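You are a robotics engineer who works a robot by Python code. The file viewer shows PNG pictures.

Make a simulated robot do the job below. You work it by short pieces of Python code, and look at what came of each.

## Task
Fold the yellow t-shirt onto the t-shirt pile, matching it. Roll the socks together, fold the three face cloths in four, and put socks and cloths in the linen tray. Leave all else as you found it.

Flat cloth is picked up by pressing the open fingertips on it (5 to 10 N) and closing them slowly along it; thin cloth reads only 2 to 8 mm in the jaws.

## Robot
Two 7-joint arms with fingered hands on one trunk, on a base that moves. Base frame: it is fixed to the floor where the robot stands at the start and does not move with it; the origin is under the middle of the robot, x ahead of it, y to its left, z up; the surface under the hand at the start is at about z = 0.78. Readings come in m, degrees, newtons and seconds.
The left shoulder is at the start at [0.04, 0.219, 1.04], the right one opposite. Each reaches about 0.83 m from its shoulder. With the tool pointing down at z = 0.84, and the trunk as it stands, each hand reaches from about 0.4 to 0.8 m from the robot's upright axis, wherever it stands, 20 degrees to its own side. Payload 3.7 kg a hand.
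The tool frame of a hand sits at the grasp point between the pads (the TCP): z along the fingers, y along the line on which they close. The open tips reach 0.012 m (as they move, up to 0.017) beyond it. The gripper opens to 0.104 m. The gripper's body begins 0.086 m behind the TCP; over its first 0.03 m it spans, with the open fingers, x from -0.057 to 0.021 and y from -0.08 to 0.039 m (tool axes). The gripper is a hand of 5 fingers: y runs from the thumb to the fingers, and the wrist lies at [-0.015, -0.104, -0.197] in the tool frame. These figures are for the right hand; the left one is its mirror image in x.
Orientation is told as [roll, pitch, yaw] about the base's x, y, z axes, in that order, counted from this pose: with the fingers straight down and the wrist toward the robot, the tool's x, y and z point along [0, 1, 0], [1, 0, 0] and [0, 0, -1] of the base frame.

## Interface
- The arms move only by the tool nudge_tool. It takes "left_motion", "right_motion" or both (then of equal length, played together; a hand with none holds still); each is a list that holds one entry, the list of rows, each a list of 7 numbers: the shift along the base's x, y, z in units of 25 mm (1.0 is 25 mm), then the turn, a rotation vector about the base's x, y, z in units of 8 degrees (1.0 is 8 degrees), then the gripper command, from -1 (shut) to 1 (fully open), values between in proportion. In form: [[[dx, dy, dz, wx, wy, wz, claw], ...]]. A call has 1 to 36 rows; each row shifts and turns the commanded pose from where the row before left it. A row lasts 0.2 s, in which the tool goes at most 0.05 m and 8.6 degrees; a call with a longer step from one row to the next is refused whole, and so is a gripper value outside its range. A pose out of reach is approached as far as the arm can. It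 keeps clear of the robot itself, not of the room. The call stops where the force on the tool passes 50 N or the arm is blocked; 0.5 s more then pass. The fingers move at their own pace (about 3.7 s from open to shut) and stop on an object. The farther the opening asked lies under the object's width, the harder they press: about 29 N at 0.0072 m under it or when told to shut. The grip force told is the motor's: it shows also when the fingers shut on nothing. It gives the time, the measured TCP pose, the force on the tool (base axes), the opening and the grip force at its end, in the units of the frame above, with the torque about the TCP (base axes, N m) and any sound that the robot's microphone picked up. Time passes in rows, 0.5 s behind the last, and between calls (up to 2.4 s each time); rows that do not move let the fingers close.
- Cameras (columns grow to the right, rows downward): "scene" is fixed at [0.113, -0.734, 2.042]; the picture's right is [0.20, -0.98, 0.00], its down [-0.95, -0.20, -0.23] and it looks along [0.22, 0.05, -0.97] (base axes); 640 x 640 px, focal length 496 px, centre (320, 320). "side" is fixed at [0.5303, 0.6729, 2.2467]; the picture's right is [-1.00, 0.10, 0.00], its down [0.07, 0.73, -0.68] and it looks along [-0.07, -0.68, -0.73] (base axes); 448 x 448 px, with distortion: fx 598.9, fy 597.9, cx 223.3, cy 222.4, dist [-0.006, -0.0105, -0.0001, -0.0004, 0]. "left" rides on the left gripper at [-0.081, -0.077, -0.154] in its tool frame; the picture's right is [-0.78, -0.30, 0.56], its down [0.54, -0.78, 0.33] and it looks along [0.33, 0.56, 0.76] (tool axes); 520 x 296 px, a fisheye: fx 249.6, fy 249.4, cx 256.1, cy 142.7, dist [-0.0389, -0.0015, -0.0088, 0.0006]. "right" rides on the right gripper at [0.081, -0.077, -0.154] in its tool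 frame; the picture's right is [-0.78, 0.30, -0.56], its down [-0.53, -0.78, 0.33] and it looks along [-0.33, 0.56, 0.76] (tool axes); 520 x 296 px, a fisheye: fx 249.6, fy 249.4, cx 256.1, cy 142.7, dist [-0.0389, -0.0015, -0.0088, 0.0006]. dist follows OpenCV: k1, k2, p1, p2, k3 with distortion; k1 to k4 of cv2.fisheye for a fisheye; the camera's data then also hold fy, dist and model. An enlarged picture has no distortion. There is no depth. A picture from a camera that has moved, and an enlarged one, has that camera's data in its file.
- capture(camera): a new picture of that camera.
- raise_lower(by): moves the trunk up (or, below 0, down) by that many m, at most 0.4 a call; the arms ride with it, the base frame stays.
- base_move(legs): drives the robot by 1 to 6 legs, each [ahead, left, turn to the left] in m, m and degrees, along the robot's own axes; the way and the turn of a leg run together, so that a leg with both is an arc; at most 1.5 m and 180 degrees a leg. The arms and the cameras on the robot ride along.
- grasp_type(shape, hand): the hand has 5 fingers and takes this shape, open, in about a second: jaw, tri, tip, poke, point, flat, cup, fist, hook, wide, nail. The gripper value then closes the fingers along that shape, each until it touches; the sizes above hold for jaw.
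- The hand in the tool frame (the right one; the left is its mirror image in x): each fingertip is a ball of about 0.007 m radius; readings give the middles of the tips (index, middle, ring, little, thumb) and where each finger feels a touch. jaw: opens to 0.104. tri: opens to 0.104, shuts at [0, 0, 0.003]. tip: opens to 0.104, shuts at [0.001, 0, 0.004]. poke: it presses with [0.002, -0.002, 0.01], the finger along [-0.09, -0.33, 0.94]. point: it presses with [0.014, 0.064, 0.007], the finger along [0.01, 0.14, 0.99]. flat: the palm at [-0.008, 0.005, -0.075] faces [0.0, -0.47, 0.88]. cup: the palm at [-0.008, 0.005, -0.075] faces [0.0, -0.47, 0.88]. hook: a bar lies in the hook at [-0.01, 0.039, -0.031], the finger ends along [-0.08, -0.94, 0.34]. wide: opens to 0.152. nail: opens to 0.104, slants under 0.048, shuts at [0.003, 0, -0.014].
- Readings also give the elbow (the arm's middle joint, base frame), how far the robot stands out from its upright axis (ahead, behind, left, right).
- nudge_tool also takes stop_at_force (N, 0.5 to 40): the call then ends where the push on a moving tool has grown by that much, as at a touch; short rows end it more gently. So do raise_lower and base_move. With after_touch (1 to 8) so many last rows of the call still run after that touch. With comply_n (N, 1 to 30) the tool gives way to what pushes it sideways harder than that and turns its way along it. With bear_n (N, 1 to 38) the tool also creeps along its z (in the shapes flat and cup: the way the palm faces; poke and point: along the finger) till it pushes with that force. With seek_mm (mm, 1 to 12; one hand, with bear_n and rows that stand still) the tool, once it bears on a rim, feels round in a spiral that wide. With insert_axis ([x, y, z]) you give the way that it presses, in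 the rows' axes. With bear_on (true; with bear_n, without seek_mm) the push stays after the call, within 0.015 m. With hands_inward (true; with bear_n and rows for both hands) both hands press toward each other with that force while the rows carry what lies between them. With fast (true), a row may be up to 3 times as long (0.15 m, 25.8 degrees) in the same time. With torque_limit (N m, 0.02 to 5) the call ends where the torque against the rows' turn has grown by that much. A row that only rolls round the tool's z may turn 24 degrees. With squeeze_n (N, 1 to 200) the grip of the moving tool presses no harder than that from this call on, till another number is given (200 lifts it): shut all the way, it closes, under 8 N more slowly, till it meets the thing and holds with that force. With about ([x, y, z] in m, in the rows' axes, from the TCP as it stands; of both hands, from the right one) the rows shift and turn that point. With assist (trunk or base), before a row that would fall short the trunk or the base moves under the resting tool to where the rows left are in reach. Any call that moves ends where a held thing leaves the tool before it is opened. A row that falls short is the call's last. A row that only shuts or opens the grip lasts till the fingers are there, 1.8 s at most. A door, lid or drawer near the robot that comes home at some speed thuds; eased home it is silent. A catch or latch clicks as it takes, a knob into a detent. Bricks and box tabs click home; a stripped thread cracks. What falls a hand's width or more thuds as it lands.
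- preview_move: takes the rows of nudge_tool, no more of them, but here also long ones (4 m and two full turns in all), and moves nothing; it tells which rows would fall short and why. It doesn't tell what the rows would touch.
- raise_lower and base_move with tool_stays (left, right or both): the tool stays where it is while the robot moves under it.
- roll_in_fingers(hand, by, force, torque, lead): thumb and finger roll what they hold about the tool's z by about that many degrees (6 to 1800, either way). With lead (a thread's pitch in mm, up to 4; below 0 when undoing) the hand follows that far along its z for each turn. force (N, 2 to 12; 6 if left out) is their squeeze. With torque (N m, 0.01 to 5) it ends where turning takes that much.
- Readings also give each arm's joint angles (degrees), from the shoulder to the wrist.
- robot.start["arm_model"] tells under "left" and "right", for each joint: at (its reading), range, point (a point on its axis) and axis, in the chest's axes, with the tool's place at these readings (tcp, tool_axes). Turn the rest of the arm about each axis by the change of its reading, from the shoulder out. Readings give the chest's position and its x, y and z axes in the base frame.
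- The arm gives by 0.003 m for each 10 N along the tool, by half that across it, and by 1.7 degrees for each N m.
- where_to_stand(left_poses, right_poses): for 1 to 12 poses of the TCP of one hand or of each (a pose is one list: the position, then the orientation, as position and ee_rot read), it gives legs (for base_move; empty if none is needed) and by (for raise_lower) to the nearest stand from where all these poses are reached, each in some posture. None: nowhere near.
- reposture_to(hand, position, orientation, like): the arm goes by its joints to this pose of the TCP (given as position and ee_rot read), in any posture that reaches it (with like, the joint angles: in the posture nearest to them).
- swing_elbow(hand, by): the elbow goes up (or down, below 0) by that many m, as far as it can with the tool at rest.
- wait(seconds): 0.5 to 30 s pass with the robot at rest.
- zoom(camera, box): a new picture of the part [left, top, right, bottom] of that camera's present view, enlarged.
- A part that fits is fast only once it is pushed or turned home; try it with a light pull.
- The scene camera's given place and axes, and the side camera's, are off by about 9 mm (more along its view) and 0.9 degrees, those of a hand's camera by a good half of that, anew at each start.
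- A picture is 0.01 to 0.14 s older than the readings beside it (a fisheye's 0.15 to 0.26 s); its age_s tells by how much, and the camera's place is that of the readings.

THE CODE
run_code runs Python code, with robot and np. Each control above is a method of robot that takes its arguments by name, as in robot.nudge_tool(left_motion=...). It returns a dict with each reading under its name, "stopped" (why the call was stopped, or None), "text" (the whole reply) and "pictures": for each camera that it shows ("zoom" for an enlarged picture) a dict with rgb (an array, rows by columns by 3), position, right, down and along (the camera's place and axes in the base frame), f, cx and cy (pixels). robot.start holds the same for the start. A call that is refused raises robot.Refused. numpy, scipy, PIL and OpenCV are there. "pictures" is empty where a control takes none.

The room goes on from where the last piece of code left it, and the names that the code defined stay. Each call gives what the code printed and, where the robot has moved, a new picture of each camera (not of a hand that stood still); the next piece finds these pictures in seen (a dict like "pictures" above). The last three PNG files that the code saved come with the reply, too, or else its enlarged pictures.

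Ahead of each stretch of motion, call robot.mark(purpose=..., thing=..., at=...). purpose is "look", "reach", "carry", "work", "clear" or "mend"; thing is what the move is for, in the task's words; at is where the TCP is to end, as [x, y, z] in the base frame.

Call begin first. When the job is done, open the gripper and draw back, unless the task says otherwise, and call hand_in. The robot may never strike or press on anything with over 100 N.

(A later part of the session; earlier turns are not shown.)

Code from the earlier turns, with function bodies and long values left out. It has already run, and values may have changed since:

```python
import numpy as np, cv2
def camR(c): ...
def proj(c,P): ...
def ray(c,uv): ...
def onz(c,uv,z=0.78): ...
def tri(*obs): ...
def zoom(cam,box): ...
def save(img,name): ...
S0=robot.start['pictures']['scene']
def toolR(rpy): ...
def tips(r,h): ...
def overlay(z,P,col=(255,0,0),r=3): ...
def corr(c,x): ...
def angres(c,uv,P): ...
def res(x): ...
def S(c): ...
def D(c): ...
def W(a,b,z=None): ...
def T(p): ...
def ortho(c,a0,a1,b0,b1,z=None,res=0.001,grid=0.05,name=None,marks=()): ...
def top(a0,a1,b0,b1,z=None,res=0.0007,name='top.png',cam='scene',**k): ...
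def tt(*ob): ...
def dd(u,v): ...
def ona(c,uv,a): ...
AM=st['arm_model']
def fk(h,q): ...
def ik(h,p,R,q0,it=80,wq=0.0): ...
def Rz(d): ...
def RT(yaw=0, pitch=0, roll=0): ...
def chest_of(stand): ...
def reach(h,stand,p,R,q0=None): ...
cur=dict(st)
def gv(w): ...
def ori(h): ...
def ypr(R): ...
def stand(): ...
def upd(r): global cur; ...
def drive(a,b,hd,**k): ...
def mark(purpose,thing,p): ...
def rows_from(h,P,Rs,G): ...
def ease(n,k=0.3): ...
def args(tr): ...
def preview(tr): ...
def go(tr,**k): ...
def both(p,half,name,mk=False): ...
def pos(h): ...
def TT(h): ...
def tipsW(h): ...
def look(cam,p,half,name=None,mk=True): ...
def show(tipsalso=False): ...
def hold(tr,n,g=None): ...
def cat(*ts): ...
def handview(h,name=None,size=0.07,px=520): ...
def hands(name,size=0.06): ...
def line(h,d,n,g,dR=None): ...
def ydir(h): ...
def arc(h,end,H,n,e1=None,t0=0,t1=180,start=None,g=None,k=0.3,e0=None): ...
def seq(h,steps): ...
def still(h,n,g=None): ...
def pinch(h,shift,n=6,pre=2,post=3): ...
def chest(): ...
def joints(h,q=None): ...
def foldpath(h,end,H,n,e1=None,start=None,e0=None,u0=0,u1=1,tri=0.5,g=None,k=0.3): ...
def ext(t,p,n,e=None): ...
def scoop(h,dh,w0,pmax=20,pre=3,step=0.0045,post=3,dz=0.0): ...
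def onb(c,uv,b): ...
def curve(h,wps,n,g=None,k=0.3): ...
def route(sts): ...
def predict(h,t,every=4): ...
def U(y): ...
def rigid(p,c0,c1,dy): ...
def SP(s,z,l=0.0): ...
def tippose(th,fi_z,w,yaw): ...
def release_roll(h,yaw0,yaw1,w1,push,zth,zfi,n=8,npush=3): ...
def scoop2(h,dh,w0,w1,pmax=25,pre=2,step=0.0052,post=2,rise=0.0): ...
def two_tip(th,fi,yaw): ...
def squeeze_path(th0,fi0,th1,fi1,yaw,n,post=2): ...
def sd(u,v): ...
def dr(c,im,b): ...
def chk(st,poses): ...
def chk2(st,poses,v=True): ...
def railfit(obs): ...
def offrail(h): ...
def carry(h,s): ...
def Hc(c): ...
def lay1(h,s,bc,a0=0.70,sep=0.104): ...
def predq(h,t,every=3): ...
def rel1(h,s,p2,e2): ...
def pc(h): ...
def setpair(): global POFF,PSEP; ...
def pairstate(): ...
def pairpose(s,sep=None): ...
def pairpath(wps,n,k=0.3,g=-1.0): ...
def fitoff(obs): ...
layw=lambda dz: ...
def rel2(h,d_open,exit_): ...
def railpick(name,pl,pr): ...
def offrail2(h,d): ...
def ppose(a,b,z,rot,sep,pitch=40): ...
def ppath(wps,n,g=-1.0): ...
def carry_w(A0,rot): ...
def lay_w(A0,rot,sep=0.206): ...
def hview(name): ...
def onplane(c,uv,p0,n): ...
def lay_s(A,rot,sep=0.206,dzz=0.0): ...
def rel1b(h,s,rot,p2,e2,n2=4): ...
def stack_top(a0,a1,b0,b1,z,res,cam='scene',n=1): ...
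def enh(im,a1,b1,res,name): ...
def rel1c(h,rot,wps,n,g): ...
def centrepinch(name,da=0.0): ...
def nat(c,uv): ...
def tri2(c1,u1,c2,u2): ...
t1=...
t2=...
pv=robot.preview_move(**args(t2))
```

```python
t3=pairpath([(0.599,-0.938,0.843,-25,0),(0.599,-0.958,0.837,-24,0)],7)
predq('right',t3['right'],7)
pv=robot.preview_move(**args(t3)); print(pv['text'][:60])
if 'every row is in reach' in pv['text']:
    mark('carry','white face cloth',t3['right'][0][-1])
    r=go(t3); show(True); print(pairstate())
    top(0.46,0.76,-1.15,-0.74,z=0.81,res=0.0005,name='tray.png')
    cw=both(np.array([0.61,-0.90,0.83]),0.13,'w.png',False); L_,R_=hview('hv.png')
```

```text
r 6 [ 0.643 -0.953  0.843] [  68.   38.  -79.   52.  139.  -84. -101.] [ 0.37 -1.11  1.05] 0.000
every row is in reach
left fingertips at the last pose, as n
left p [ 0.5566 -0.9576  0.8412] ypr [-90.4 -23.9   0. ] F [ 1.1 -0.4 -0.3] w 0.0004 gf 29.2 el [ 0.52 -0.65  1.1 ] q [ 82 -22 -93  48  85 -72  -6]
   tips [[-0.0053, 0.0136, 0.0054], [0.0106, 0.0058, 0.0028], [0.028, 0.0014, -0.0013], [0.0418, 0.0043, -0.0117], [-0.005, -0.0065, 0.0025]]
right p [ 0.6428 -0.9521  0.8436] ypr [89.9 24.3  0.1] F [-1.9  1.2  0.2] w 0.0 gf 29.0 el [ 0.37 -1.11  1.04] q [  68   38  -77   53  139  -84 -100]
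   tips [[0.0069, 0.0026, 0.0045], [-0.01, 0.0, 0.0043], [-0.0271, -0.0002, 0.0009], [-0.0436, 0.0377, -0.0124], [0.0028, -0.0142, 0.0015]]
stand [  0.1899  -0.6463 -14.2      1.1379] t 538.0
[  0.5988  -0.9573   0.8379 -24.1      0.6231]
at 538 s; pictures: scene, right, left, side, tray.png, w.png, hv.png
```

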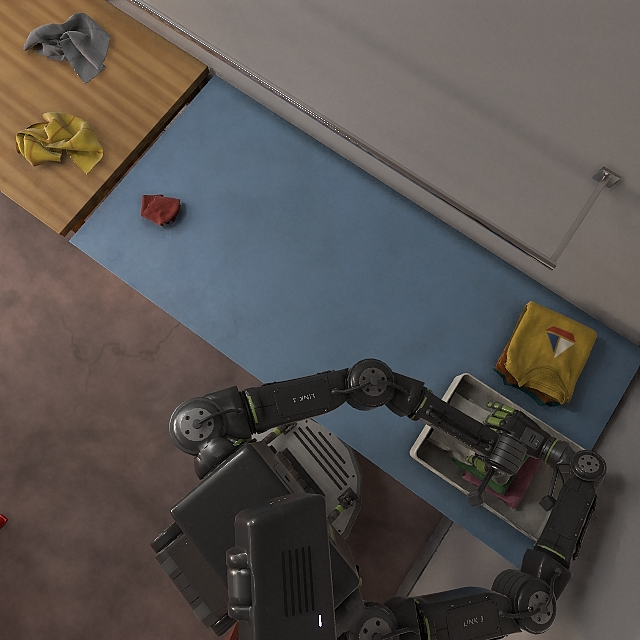

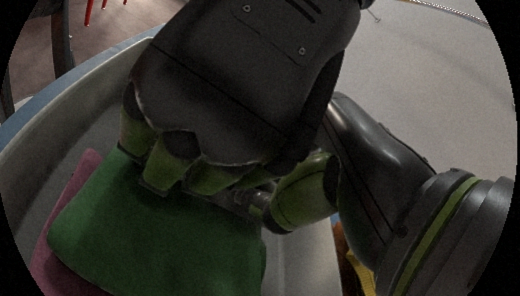

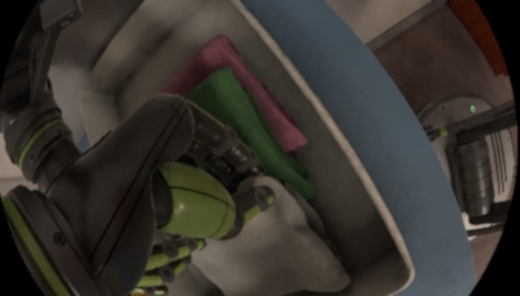

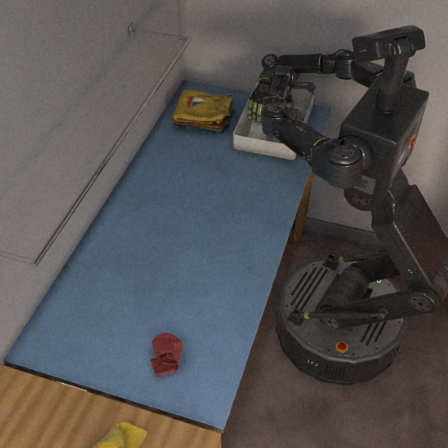

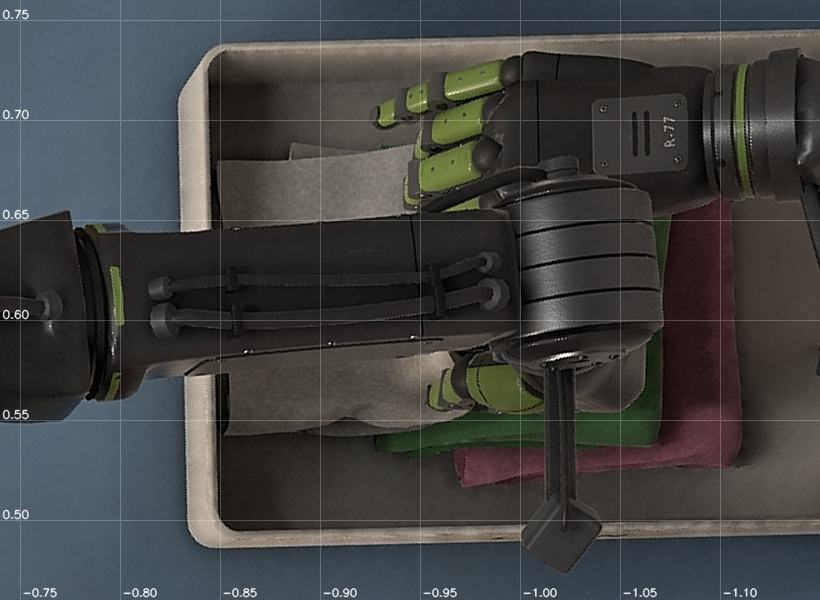

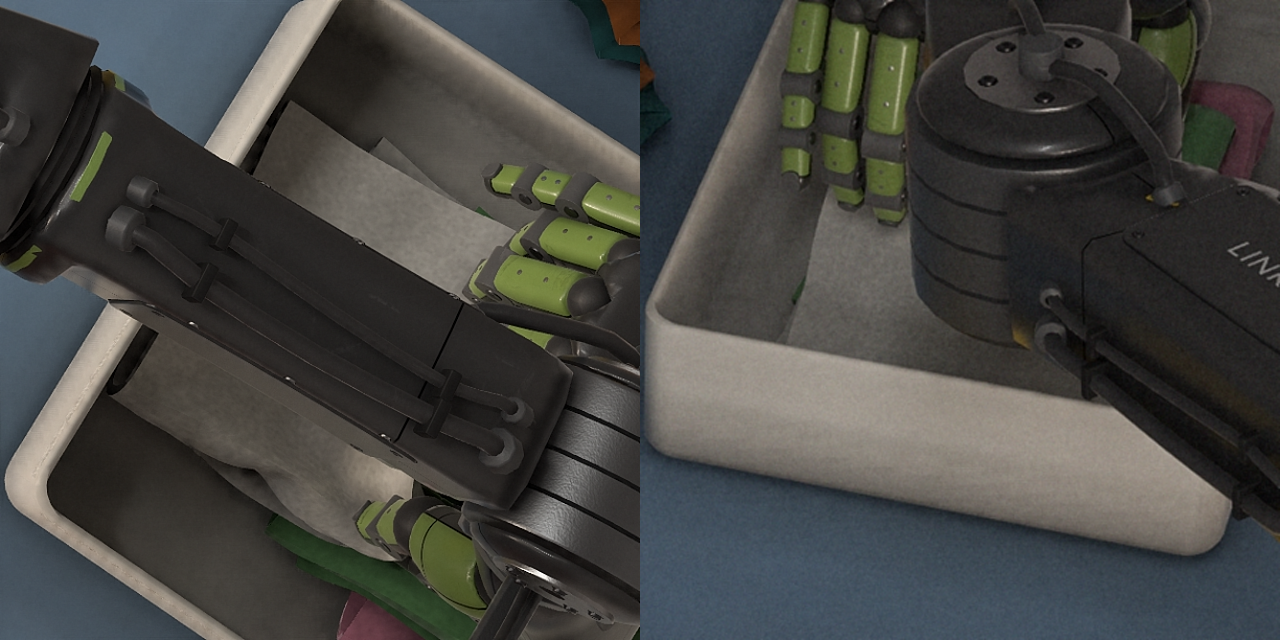

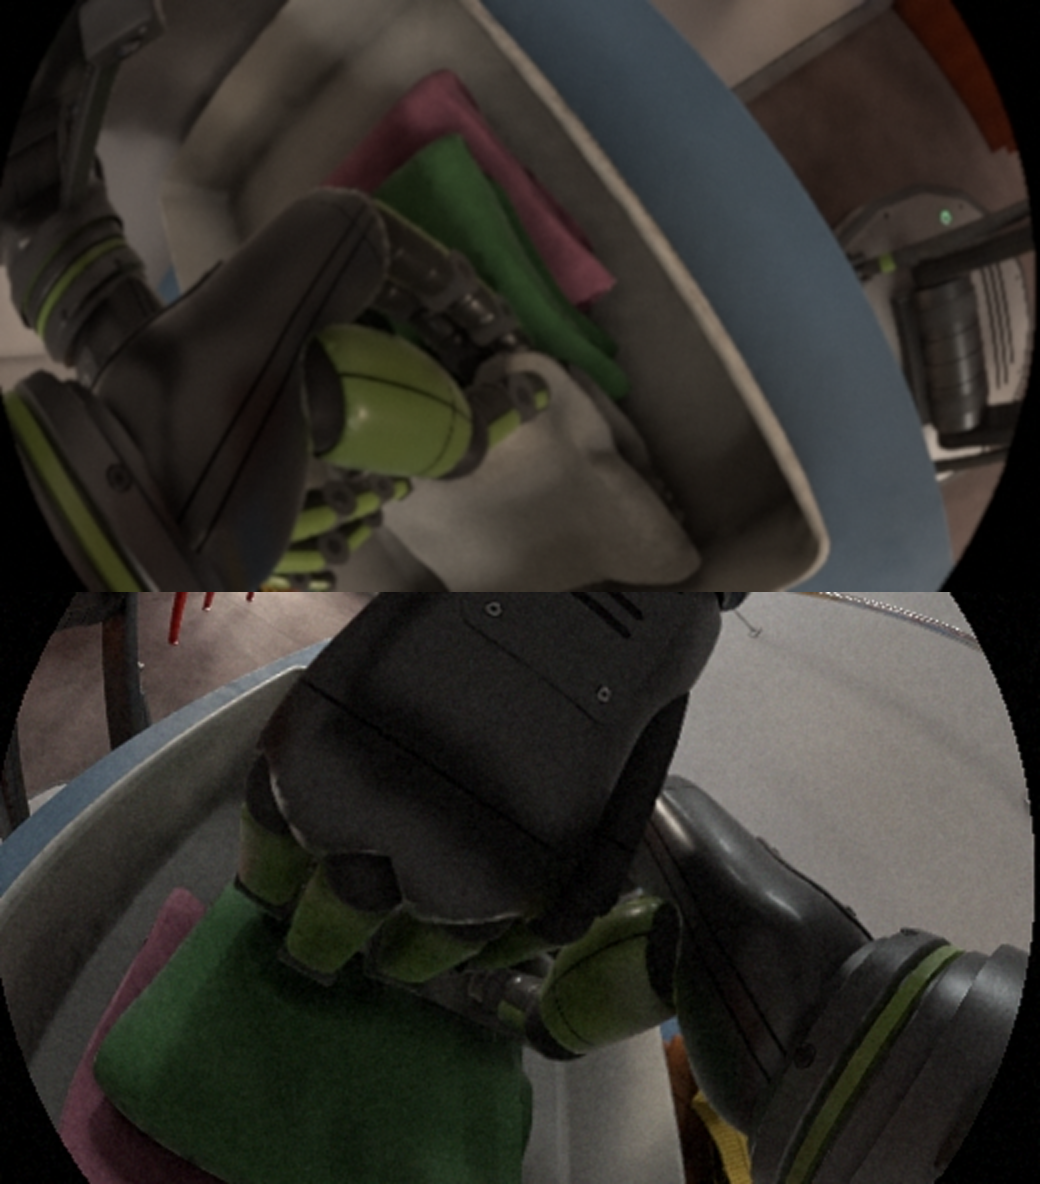

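```python
z1=zoom('left',[230,165,400,296]); 
a_,ia=look('scene',np.array([0.56,-0.875,0.80]),0.06,mk=False); b_,ib=look('scene',np.array([0.67,-0.875,0.80]),0.06,mk=False)
g=lambda x,k:np.clip(255*(x/255.*k)**0.8,0,255).astype(np.uint8)
save(np.hstack([g(ia,1.8),g(ib,1.8)]),'w2.png'); save(cv2.resize(g(z1['rgb'],2.0),(900,900),interpolation=cv2.INTER_CUBIC),'z.png')
print(T(np.array(S(S0)['position'])))
```

```text
[ 0.3982 -0.6239  2.0444]
at 538 s; pictures: w2.png, z.png
```

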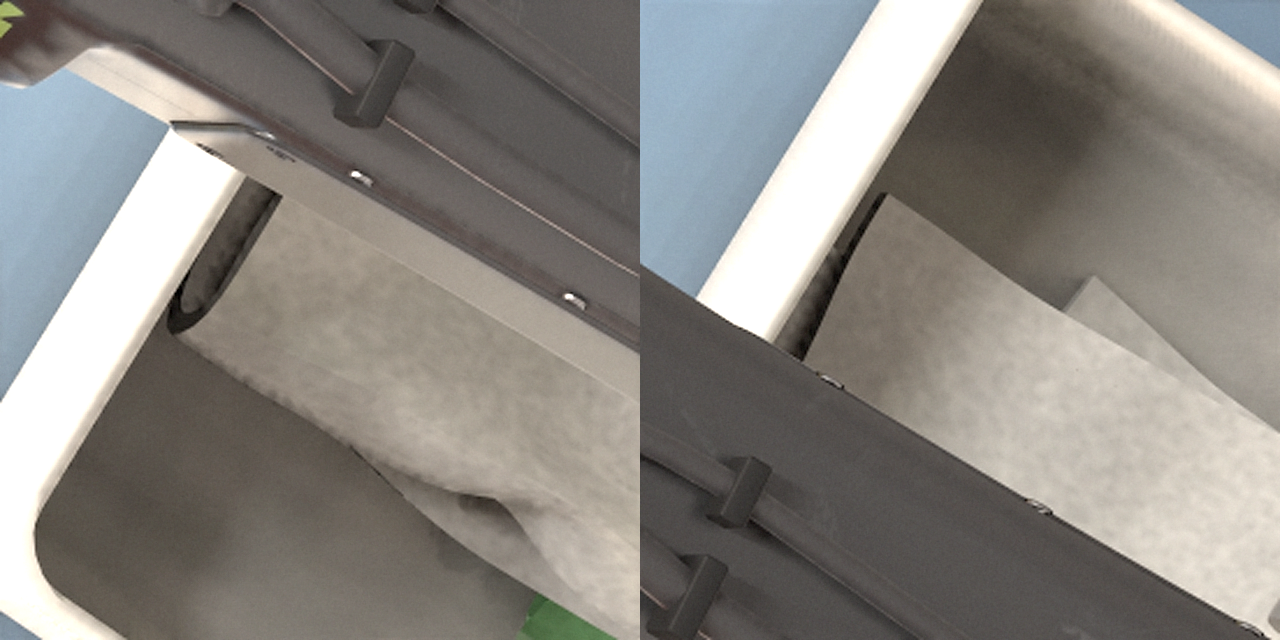

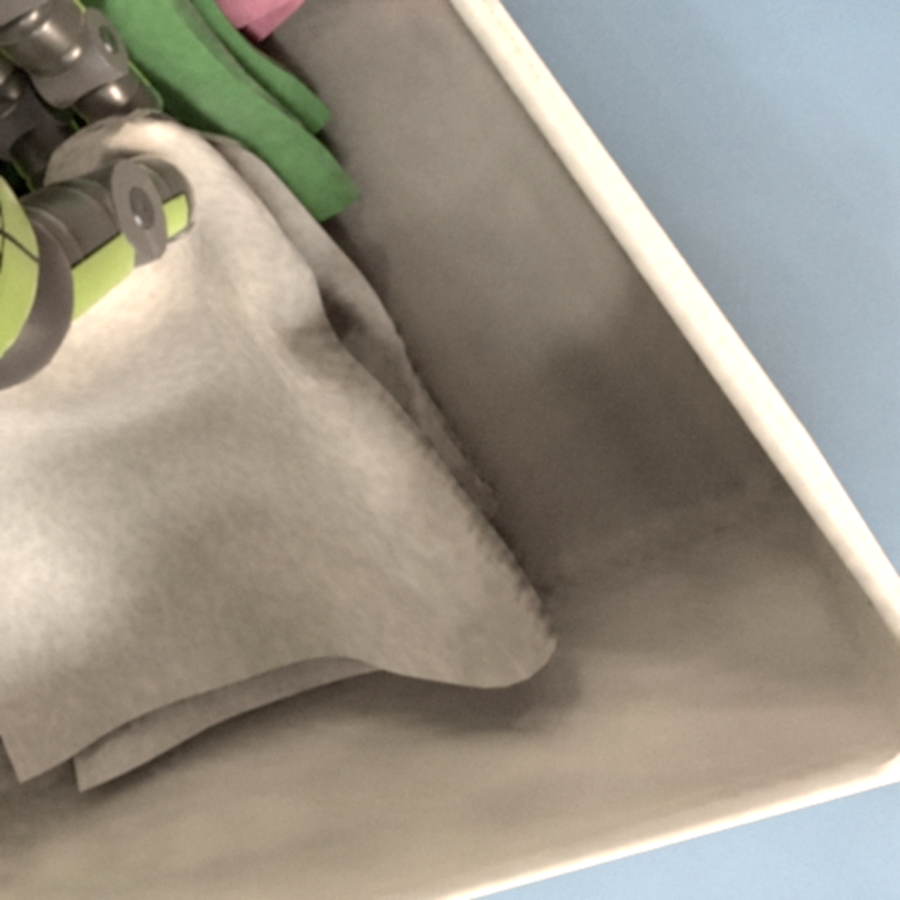

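```python
def rel3(h,exit_):
    k=-1 if h=='left' else 1
    t=np.array(cur[h+'_fingertips']); y0=t[4][1] if h=='left' else t[:2,1].mean()
    u0=pos(h)+ori(h)@np.array([0,y0,0.0035]); e0=ypr(ori(h)); P=[];Rs=[]
    for i in range(1,9):
        s=i/8; R=RT(e0[0],e0[1]*(1-s)); y=y0+(k*0.0305-y0)*s
        P.append(u0+[0,-0.002*s,0.002*s]-R@np.array([0,y,0.0035])); Rs.append(R)
    q=P[-1]
    for d in([0,-0.007,0.002],[0,-0.014,0.005],[0,-0.018,0.015],[0,-0.018,0.036],[0,-0.012,0.065]): P.append(q+d); Rs.append(R)
    tr=(np.array(P),Rs,[gv(0.046)]*len(P))
    for pe,e,n in exit_: tr=ext(tr,pe,n,e)
    return tr
tl=rel3('left',[((0.55,-0.93,0.95),(-86,2),2),((0.54,-0.77,0.98),(-70,5),5)])
tr=rel3('right',[((0.648,-1.0,0.925),(88,0),2),((0.648,-1.015,0.945),(80,0),5)])
print(tl[0].round(3)); predq('left',tl,3); predq('right',tr,3)
pv=robot.preview_move(**args({'left':tl,'right':tr})); print(pv['text'][:60])
if 'every row is in reach' in pv['text']:
    mark('clear','white face cloth',tr[0][-1])
    r=go({'left':tl,'right':tr}); show(True)
    top(0.46,0.76,-1.22,-0.80,z=0.81,res=0.0005,name='tray.png')
    cw=both(np.array([0.61,-0.93,0.82]),0.14,'w.png',False); L_,R_=hview('hv.png')
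```

```text
[[ 0.557 -0.961  0.841]
 [ 0.557 -0.964  0.841]
 [ 0.557 -0.967  0.841]
 [ 0.557 -0.97   0.841]
 [ 0.556 -0.973  0.842]
 [ 0.556 -0.976  0.843]
 [ 0.556 -0.98   0.844]
 [ 0.556 -0.983  0.846]
 [ 0.556 -0.99   0.848]
 [ 0.556 -0.997  0.851]
 [ 0.556 -1.001  0.861]
 [ 0.556 -1.001  0.882]
 [ 0.556 -0.995  0.911]
 [ 0.553 -0.962  0.931]
 [ 0.55  -0.93   0.95 ]
 [ 0.548 -0.898  0.956]
 [ 0.546 -0.866  0.962]
 [ 0.544 -0.834  0.968]
 [ 0.542 -0.802  0.974]
 [ 0.54  -0.77   0.98 ]]
l 2 [ 0.557 -0.967  0.841] [ 80. -17. -92.  57.  82. -63.  -2.] [ 0.54 -0.63  1.09] 0.000
l 5 [ 0.556 -0.976  0.843] [ 78. -12. -92.  65.  79. -55.   1.] [ 0.56 -0.6   1.08] 0.000
l 8 [ 0.556 -0.99   0.848] [ 77. -10. -91.  67.  77. -49.   1.] [ 0.56 -0.59  1.07] 0.000
l 11 [ 0.556 -1.001  0.882] [ 80. -12. -88.  65.  79. -52.   1.] [ 0.56 -0.6   1.09] 0.000
l 14 [ 0.55 -0.93  0.95] [ 87.   3. -86.  90.  76. -57.  18.] [ 0.59 -0.53  1.12] 0.000
l 17 [ 0.544 -0.834  0.968] [ 89.  20. -85. 114.  68. -61.  37.] [ 0.6  -0.43  1.13] 0.000
l 19 [ 0.54 -0.77  0.98] [ 90.  32. -83. 128.  65. -64.  46.] [ 0.59 -0.37  1.14] 0.000
r 2 [ 0.643 -0.963  0.842] [ 71.  40. -81.  58. 132. -81. -96.] [ 0.37 -1.11  1.06] 0.000
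r 5 [ 0.643 -0.974  0.843] [ 75.  41. -84.  63. 125. -78. -90.] [ 0.37 -1.12  1.08] 0.000
r 8 [ 0.643 -0.989  0.848] [ 78.  42. -86.  65. 121. -78. -87.] [ 0.37 -1.12  1.09] 0.000
r 11 [ 0.643 -1.     0.882] [ 81.  43. -86.  65. 122. -82. -86.] [ 0.37 -1.13  1.1 ] 0.000
r 14 [ 0.648 -1.     0.925] [ 86.  43. -85.  66. 123. -84. -81.] [ 0.37 -1.13  1.12] 0.000
r 17 [ 0.648 -1.009  0.937] [ 87.  45. -85.  67. 123. -83. -77.] [ 0.36 -1.14  1.13] 0.000
r 19 [ 0.648 -1.015  0.945] [ 87.  47. -85.  68. 122. -82. -74.] [ 0.35 -1.14  1.13] 0.000
every row is in reach
left fingertips at the last pose, as n
left p [ 0.5403 -0.7684  0.9808] ypr [-69.7   5.    0. ] F [0.1 0.  0.1] w 0.0471 gf 0.0 el [ 0.59 -0.37  1.14] q [ 90  32 -84 128  65 -64  46]
   tips [[-0.0062, 0.03, 0.0038], [0.0106, 0.0299, 0.0039], [0.0267, 0.0306, -0.0002], [0.0428, 0.0323, -0.0117], [-0.0002, -0.0307, 0.0029]]
right p [ 0.6483 -1.015   0.9453] ypr [80.1 -0.  -0.1] F [-0.1  0.1  0.2] w 0.0451 gf 0.0 el [ 0.35 -1.14  1.13] q [ 89  47 -87  68 124 -81 -75]
   tips [[0.0045, 0.03, 0.0046], [-0.0115, 0.0299, 0.004], [-0.0287, 0.0313, -0.0001], [-0.0427, 0.0333, -0.0139], [-0.0004, -0.0315, 0.0034]]
stand [  0.1898  -0.6464 -14.2      1.1377] t 542.6
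at 543 s; pictures: scene, right, left, side, tray.png, w.png, hv.png
```

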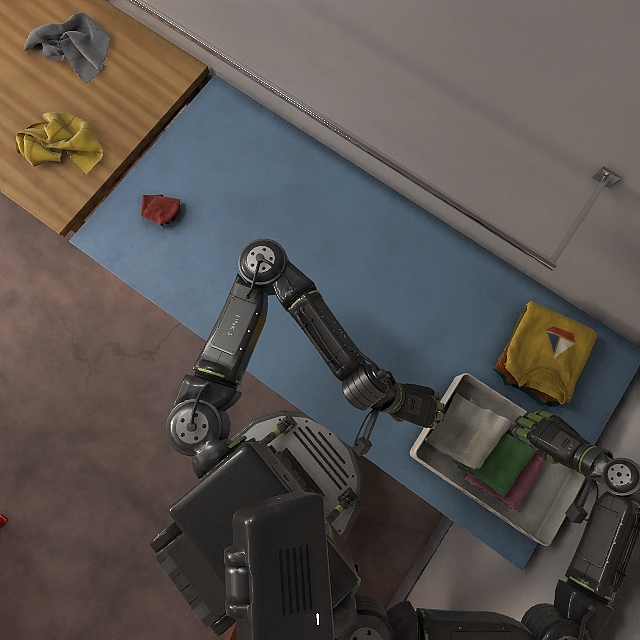

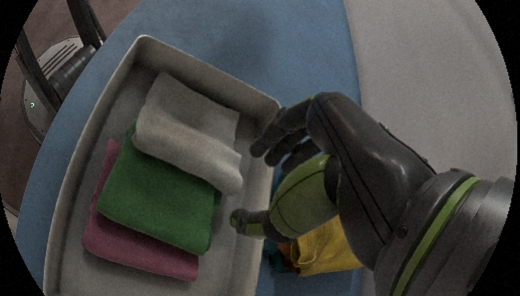

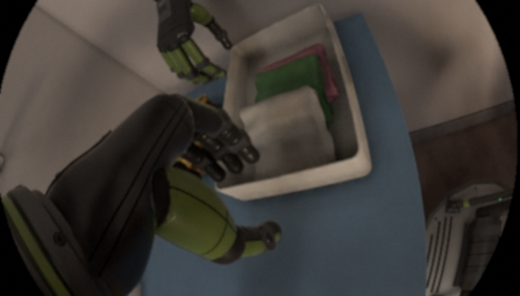

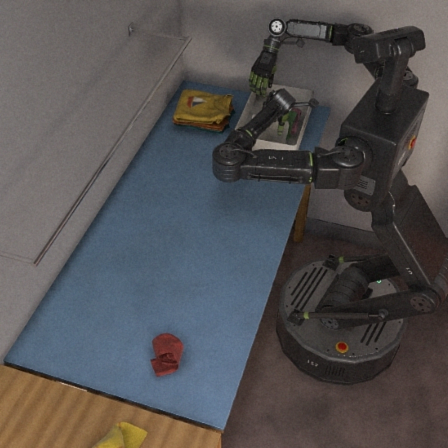

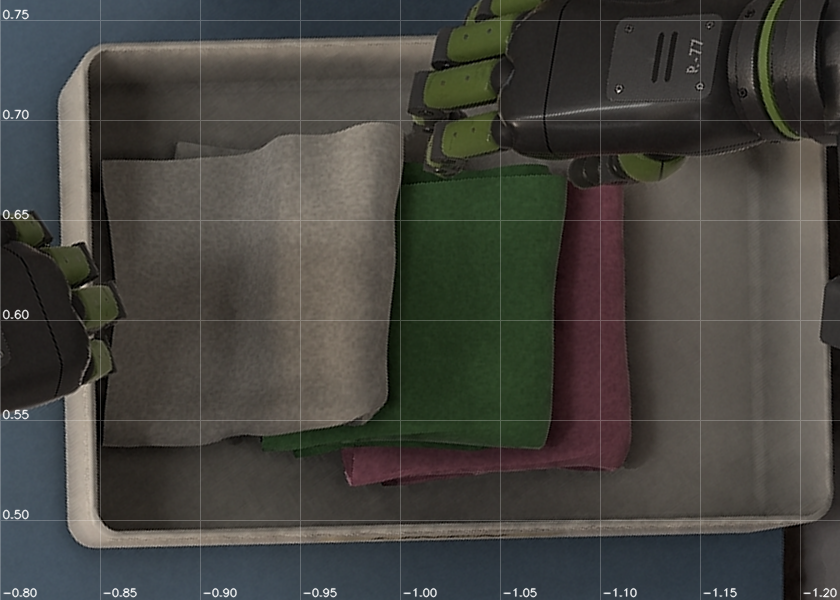

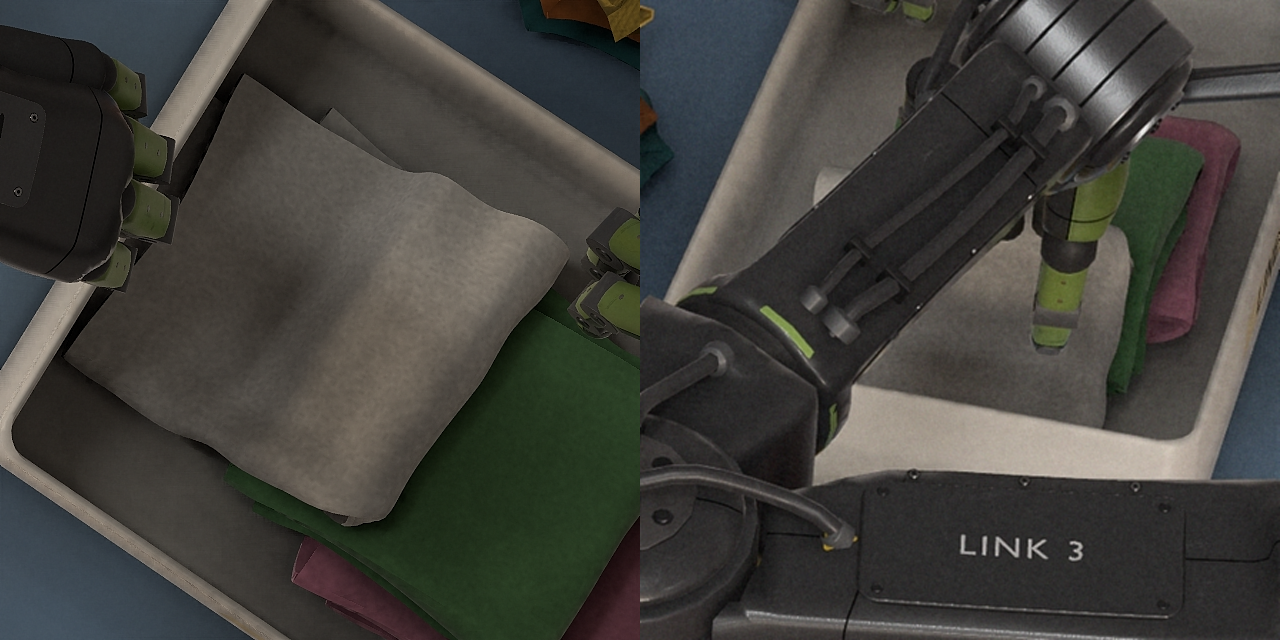

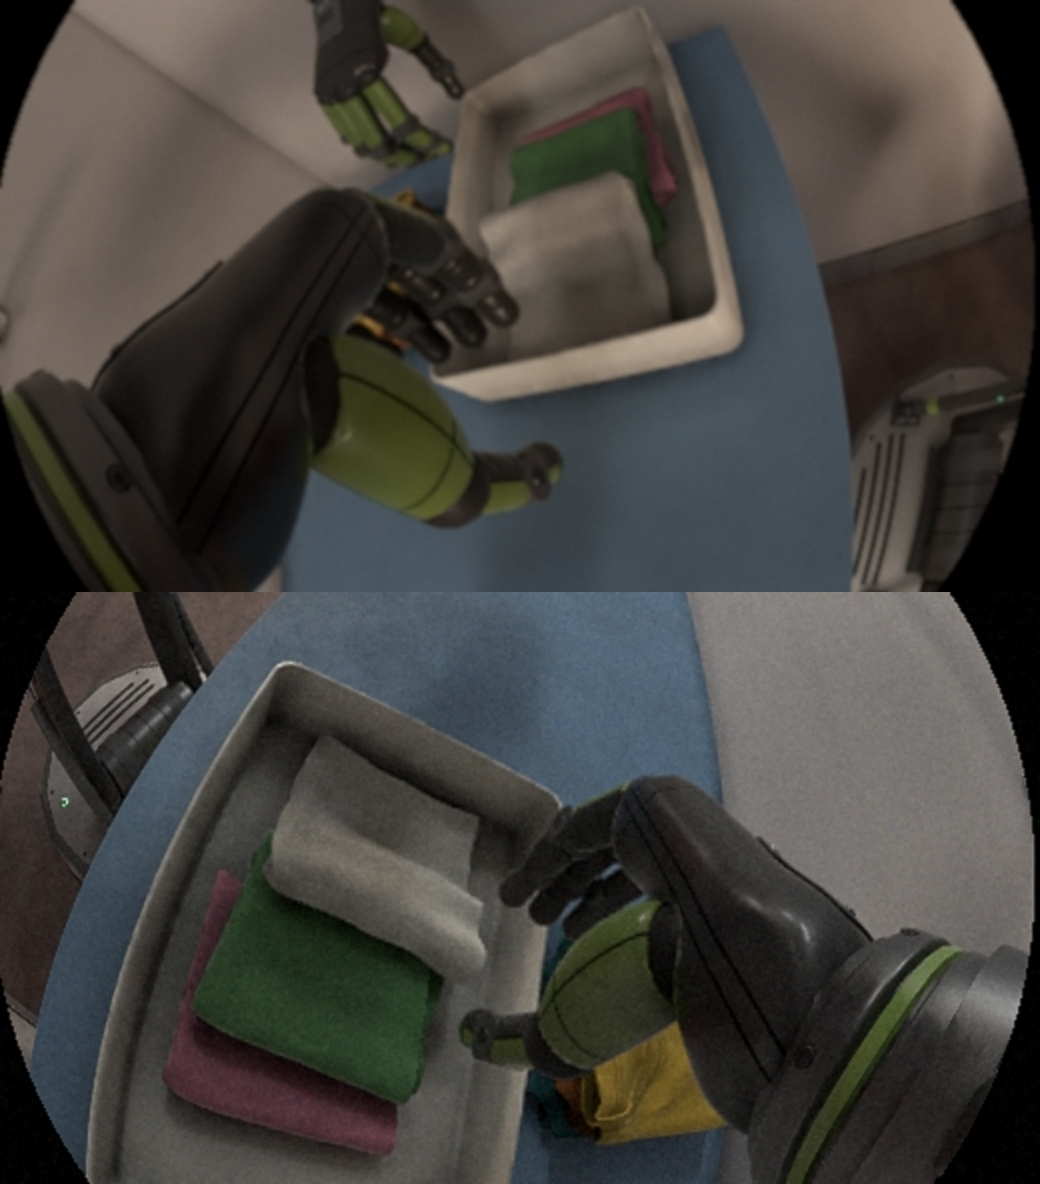

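```python
print('white nose far',tri2(cw[0],(545,235),R_,(470*640/1040,(945-592)*640/592)))
for yaw in(45,60,75):
    t=curve('right',[((0.615,-1.036,0.885),(yaw+5,0)),((0.60,-1.04,0.84),(yaw,0))],9,g=gv(0.016))
    c,Rc=chest(); q=cur['right_joint angles']
    for p,R in zip(*t[:2]): q,e=ik('right',Rc.T@(p-c),Rc.T@R,q)
    print(yaw,np.round(q),e,np.round(joints('right',q)[3:6],3).tolist())
z2=zoom('right',[120,55,270,205]); save(cv2.resize(g(z2['rgb'],1.6),(800,800),interpolation=cv2.INTER_CUBIC),'z.png')
```

```text
white nose far (array([ 0.6798, -0.9739,  0.8526]), np.float64(0.0124))
45 [ 80.  65. -95.  93. 110. -46. -43.] 0.0001424150702251391 [[0.257, -1.177, 1.11], [0.35, -1.173, 1.086], [0.537, -1.125, 1.037]]
60 [ 78.  61. -91.  85. 118. -56. -63.] 6.745321906543302e-05 [[0.276, -1.171, 1.102], [0.37, -1.173, 1.08], [0.561, -1.138, 1.037]]
75 [ 77.  56. -89.  77. 122. -68. -79.] 5.566731677031102e-05 [[0.3, -1.161, 1.096], [0.394, -1.169, 1.076], [0.587, -1.145, 1.037]]
at 543 s; pictures: z.png
```

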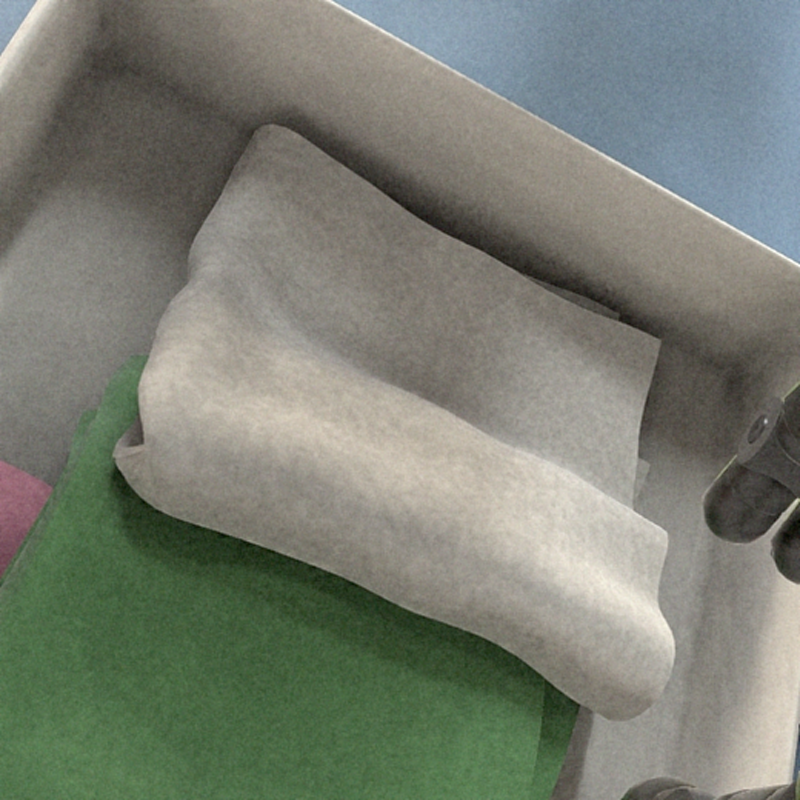

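```python
def sim(h,st,poses,q=None):
    c,Rc=chest_of(st); q=cur[h+'_joint angles'] if q is None else q; out=[]
    c0,Rc0=chest(); p0=c+Rc@(Rc0.T@(pos(h)-c0)); e0=ypr(Rc@Rc0.T@ori(h))
    for p1,e1 in poses:
        p1=np.array(p1); e1=np.r_[e1,0][:3]
        for s in np.linspace(0.125,1,8): q,e=ik(h,Rc.T@(p0+(p1-p0)*s-c),Rc.T@RT(*(e0+(e1-e0)*s)),q)
        p0,e0=p1,e1; J=c+fk(h,q)[2]@Rc.T; out.append((np.round(q).astype(int).tolist(),round(e,4),J[3].round(3).tolist(),J[5].round(3).tolist()))
    return out
print(AM['right']['range'] if 'range' in AM['right'] else AM['right'].keys())
for st in[(0.19,-0.585,-14,1.137),(0.16,-0.585,-14,1.137),(0.16,-0.59,-22,1.137)]:
    print(st)
    for yaw in(10,25):
        for o in sim('right',st,[((0.59,-1.025,0.82),(yaw+15,0)),((0.59,-1.082,0.82),(yaw,0))]): print(' R',yaw,o)
    for o in sim('left',st,[((0.595,-0.905,0.807),(-55,0))]): print(' L',o)
```

```text
[[-66.0, 170.0], [-23.0, 147.0], [-147.0, 147.0], [2.0, 144.0], [-164.0, 164.0], [-115.0, 115.0], [-172.0, 172.0]]
(0.19, -0.585, -14, 1.137)
 R 10 ([79, 70, -99, 94, 99, -36, -22], np.float64(0.0001), [0.226, -1.118, 1.112], [0.502, -1.083, 1.017])
 R 10 ([80, 72, -100, 91, 92, -34, -8], np.float64(0.0001), [0.213, -1.12, 1.116], [0.49, -1.115, 1.017])
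 R 25 ([76, 67, -94, 87, 114, -45, -49], np.float64(0.0), [0.239, -1.114, 1.104], [0.52, -1.104, 1.017])
 R 25 ([77, 70, -95, 83, 111, -40, -39], np.float64(0.0001), [0.223, -1.118, 1.108], [0.502, -1.14, 1.017])
 L ([74, -9, -96, 70, 48, -55, 50], np.float64(0.0001), [0.552, -0.521, 1.05], [0.547, -0.811, 1.004])
(0.16, -0.585, -14, 1.137)
 R 10 ([80, 65, -99, 88, 101, -37, -24], np.float64(0.0001), [0.224, -1.111, 1.109], [0.502, -1.083, 1.017])
 R 10 ([81, 67, -101, 84, 95, -34, -10], np.float64(0.0001), [0.212, -1.115, 1.114], [0.49, -1.115, 1.017])
 R 25 ([77, 62, -93, 80, 115, -46, -50], np.float64(0.0), [0.238, -1.106, 1.099], [0.52, -1.104, 1.017])
 R 25 ([77, 65, -95, 77, 113, -42, -40], np.float64(0.0001), [0.222, -1.111, 1.103], [0.502, -1.14, 1.017])
 L ([74, -10, -95, 64, 52, -52, 44], np.float64(0.0001), [0.522, -0.522, 1.052], [0.547, -0.811, 1.004])
(0.16, -0.59, -22, 1.137)
 R 10 ([81, 51, -99, 81, 103, -39, -26], np.float64(0.0001), [0.222, -1.103, 1.103], [0.502, -1.083, 1.017])
 R 10 ([83, 54, -102, 78, 98, -35, -12], np.float64(0.0001), [0.211, -1.107, 1.109], [0.49, -1.115, 1.017])
 R 25 ([78, 48, -93, 72, 115, -49, -52], np.float64(0.0), [0.235, -1.096, 1.09], [0.52, -1.104, 1.017])
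 R 25 ([79, 51, -95, 69, 113, -44, -42], np.float64(0.0001), [0.221, -1.102, 1.095], [0.502, -1.14, 1.017])
 L ([74, 2, -94, 75, 47, -56, 52], np.float64(0.0), [0.559, -0.521, 1.051], [0.547, -0.811, 1.004])
at 543 s; pictures: none, as the robot has not moved
```

```python
legs=route([(0.17,-0.59,-20)]); print(legs)
mark('reach','face cloths in the linen tray',(0.59,-1.022,0.86))
r=upd(robot.base_move(legs=legs)); show(False)
tl=curve('left',[((0.56,-0.86,0.925),(-62,2)),((0.593,-0.899,0.865),(-56,0)),((0.595,-0.899,0.835),(-55,0))],10,g=gv(0.012))
tr=curve('right',[((0.59,-1.018,0.905),(40,0)),((0.59,-1.023,0.86),(20,0))],10,g=gv(0.016))
predq('left',tl,5); predq('right',tr,5)
pv=robot.preview_move(**args({'left':tl,'right':tr})); print(pv['text'][:60])
if 'every row is in reach' in pv['text']:
    r=go({'left':tl,'right':tr}); show(True)
    top(0.46,0.76,-1.22,-0.80,z=0.81,res=0.0005,name='tray.png')
    cw=both(np.array([0.60,-0.96,0.85]),0.12,'w.png',True); L_,R_=hview('hv.png')
```

```text
[[-0.03768183865408674, 0.046892294994374514, -5.799999999999997]]
left p [ 0.5033 -0.7477  0.981 ] ypr [-75.6   4.8   0. ] F [ 0.7 -0.   0.2] w 0.0471 gf 0.0 el [ 0.59 -0.36  1.14] q [ 90  32 -84 128  65 -64  46]
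right p [ 0.5862 -1.0035  0.9453] ypr [74.3 -0.2 -0.3] F [-0.2  0.1  0.3] w 0.0451 gf 0.1 el [ 0.27 -1.1   1.14] q [ 89  47 -87  69 124 -81 -75]
stand [  0.1701  -0.5963 -20.1      1.1376] t 544.1
l 4 [ 0.553 -0.85   0.934] [ 87.  13. -89. 102.  57. -65.  53.] [ 0.59 -0.46  1.12] 0.000
l 9 [ 0.595 -0.899  0.835] [ 78.   2. -95.  80.  50. -58.  54.] [ 0.57 -0.51  1.07] 0.000
r 4 [ 0.59  -1.016  0.914] [ 87.  55. -91.  81. 116. -59. -48.] [ 0.24 -1.11  1.13] 0.000
r 9 [ 0.59  -1.023  0.86 ] [  87.   59. -100.   92.   94.  -40.  -10.] [ 0.22 -1.12  1.13] 0.000
every row is in reach
left fingertips at the last pose, as n
left p [ 0.5949 -0.8989  0.8351] ypr [-55.1  -0.2   0.1] F [ 0.5  0.1 -0.2] w 0.0099 gf 0.1 el [ 0.57 -0.51  1.07] q [ 78   3 -94  81  49 -59  53]
   tips [[-0.0056, 0.0125, 0.0047], [0.0105, 0.0131, 0.0042], [0.0269, 0.0146, -0.0002], [0.0424, 0.0154, -0.0121], [-0.0002, -0.0124, 0.0033]]
right p [ 0.5907 -1.0227  0.8605] ypr [20.3 -0.  -0.2] F [ 1.8 -0.2  1.1] w 0.0147 gf 0.0 el [ 0.21 -1.12  1.12] q [ 86  59 -99  92  93 -41  -9]
   tips [[0.0064, 0.0146, 0.0043], [-0.0102, 0.0144, 0.0037], [-0.0281, 0.0157, 0.0003], [-0.0421, 0.0187, -0.0113], [0.0001, -0.016, 0.0028]]
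stand [  0.1702  -0.5965 -20.1      1.1376] t 547.3
at 547 s; pictures: scene, right, left, side, tray.png, w.png, hv.png
```

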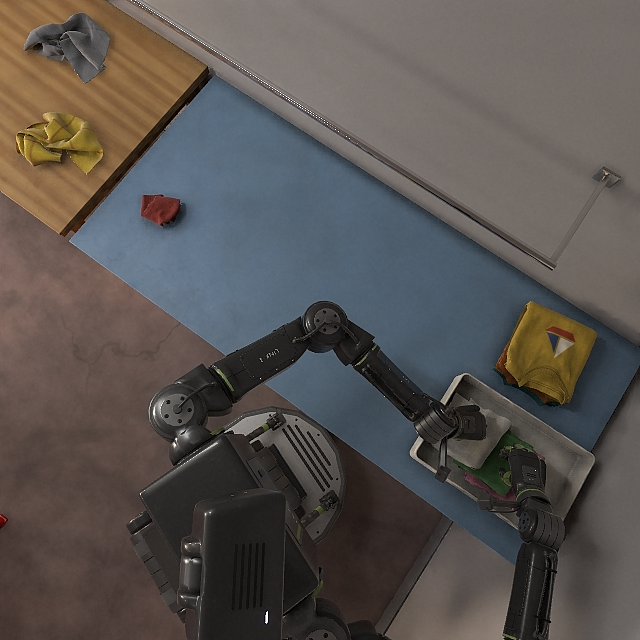

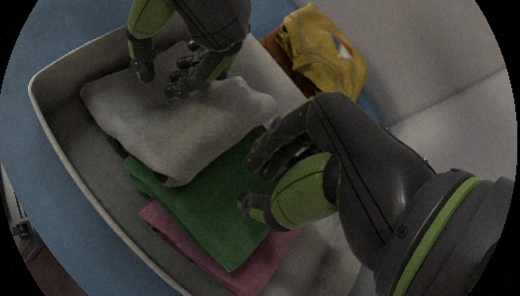

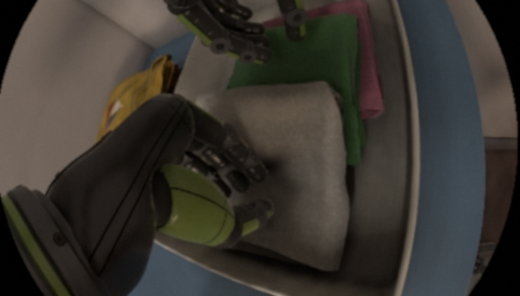

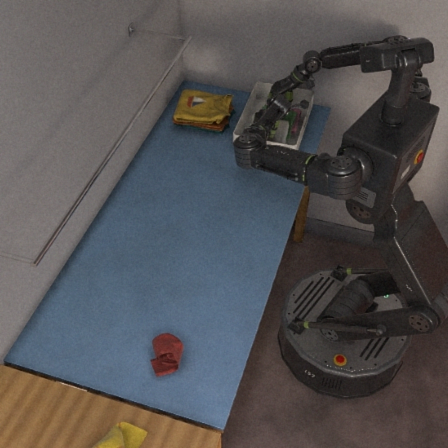

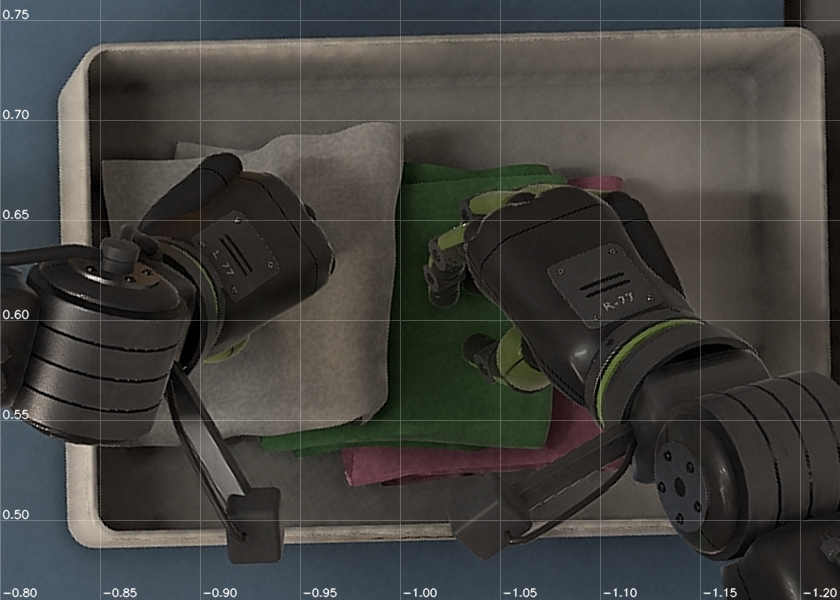

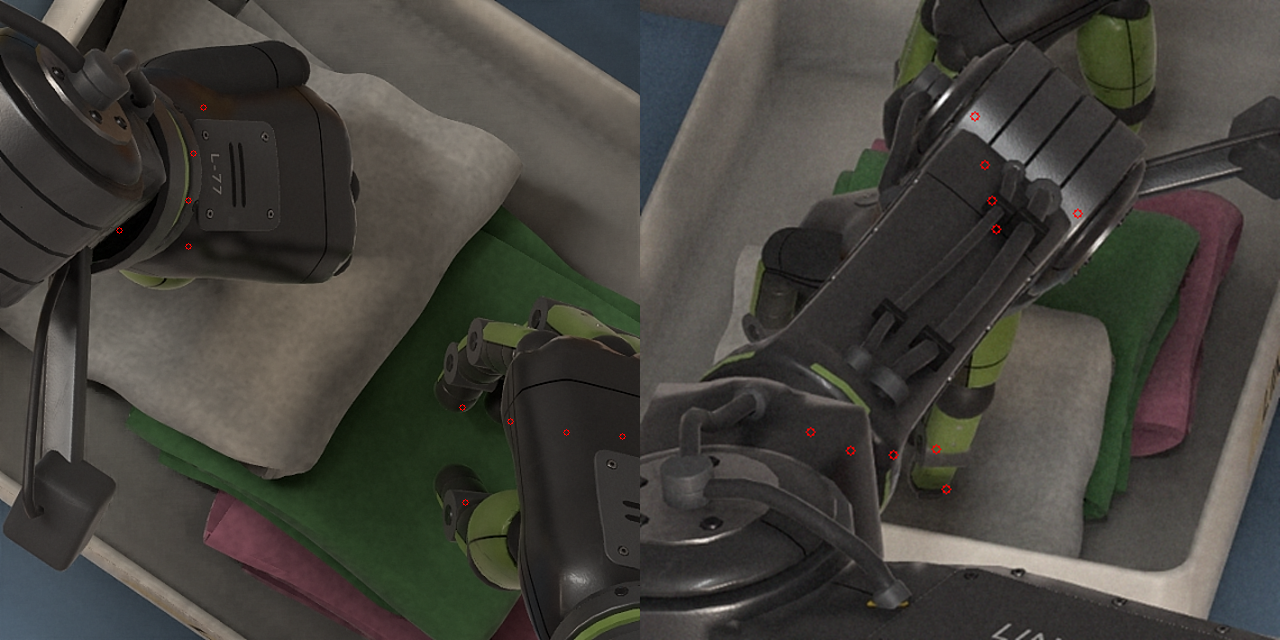

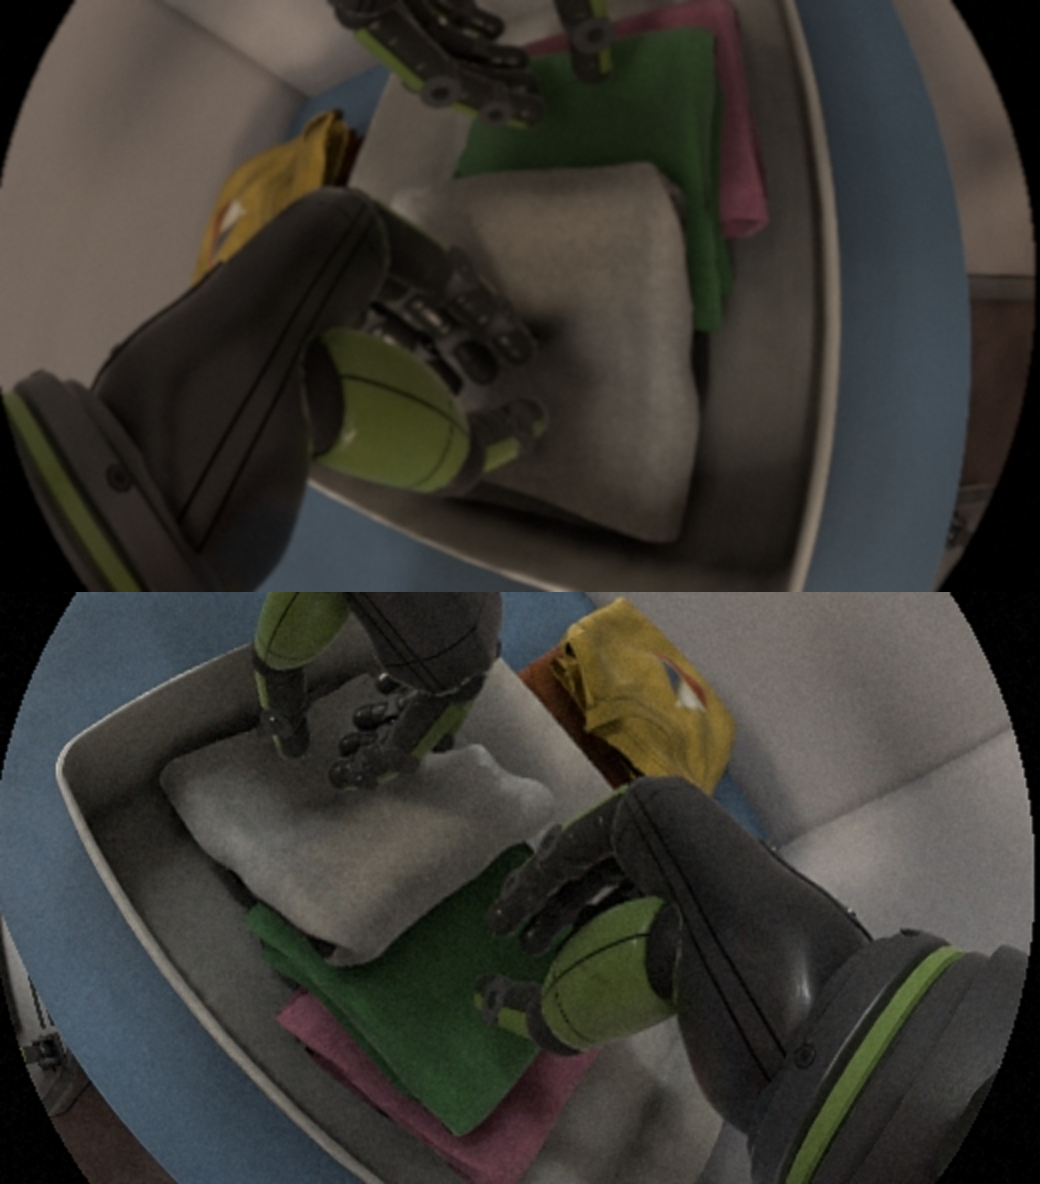

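```python
mark('work','face cloths in the linen tray',(0.59,-1.082,0.818))
tl=hold(curve('left',[((0.595,-0.901,0.812),None)],4),5); tr=hold(curve('right',[((0.59,-1.025,0.826),(18,0))],4),5)
r=go({'left':tl,'right':tr},bear_n=4); show(False)
if not r['stopped'] and cur['left_force'][2]>2 and cur['right_force'][2]>2:
    tr=hold(curve('right',[(pos('right')+[0,-0.056,0],None)],12),1); tl=still('left',13)
    predq('right',tr,13)
    r=go({'left':tl,'right':tr},bear_n=4); show(False)
top(0.46,0.76,-1.22,-0.80,z=0.81,res=0.0005,name='tray.png')
cw=both(np.array([0.60,-0.98,0.83]),0.16,'w.png',False); L_,R_=hview('hv.png')
```

```text
left p [ 0.5957 -0.9011  0.807 ] ypr [-55.1  -0.1   0.1] F [0.4 0.9 4.2] w 0.0121 gf 0.1 el [ 0.56 -0.52  1.05] q [ 74   2 -95  78  46 -57  53]
right p [ 0.5898 -1.0248  0.8329] ypr [17.9 -0.1  0.2] F [ 1.6 -0.2  2. ] w 0.015 gf 0.0 el [ 0.21 -1.12  1.11] q [  83   58 -100   91   90  -38   -6]
stand [  0.1702  -0.5965 -20.1      1.1377] t 549.6
at 550 s; pictures: scene, right, left, side, tray.png, w.png, hv.png
```

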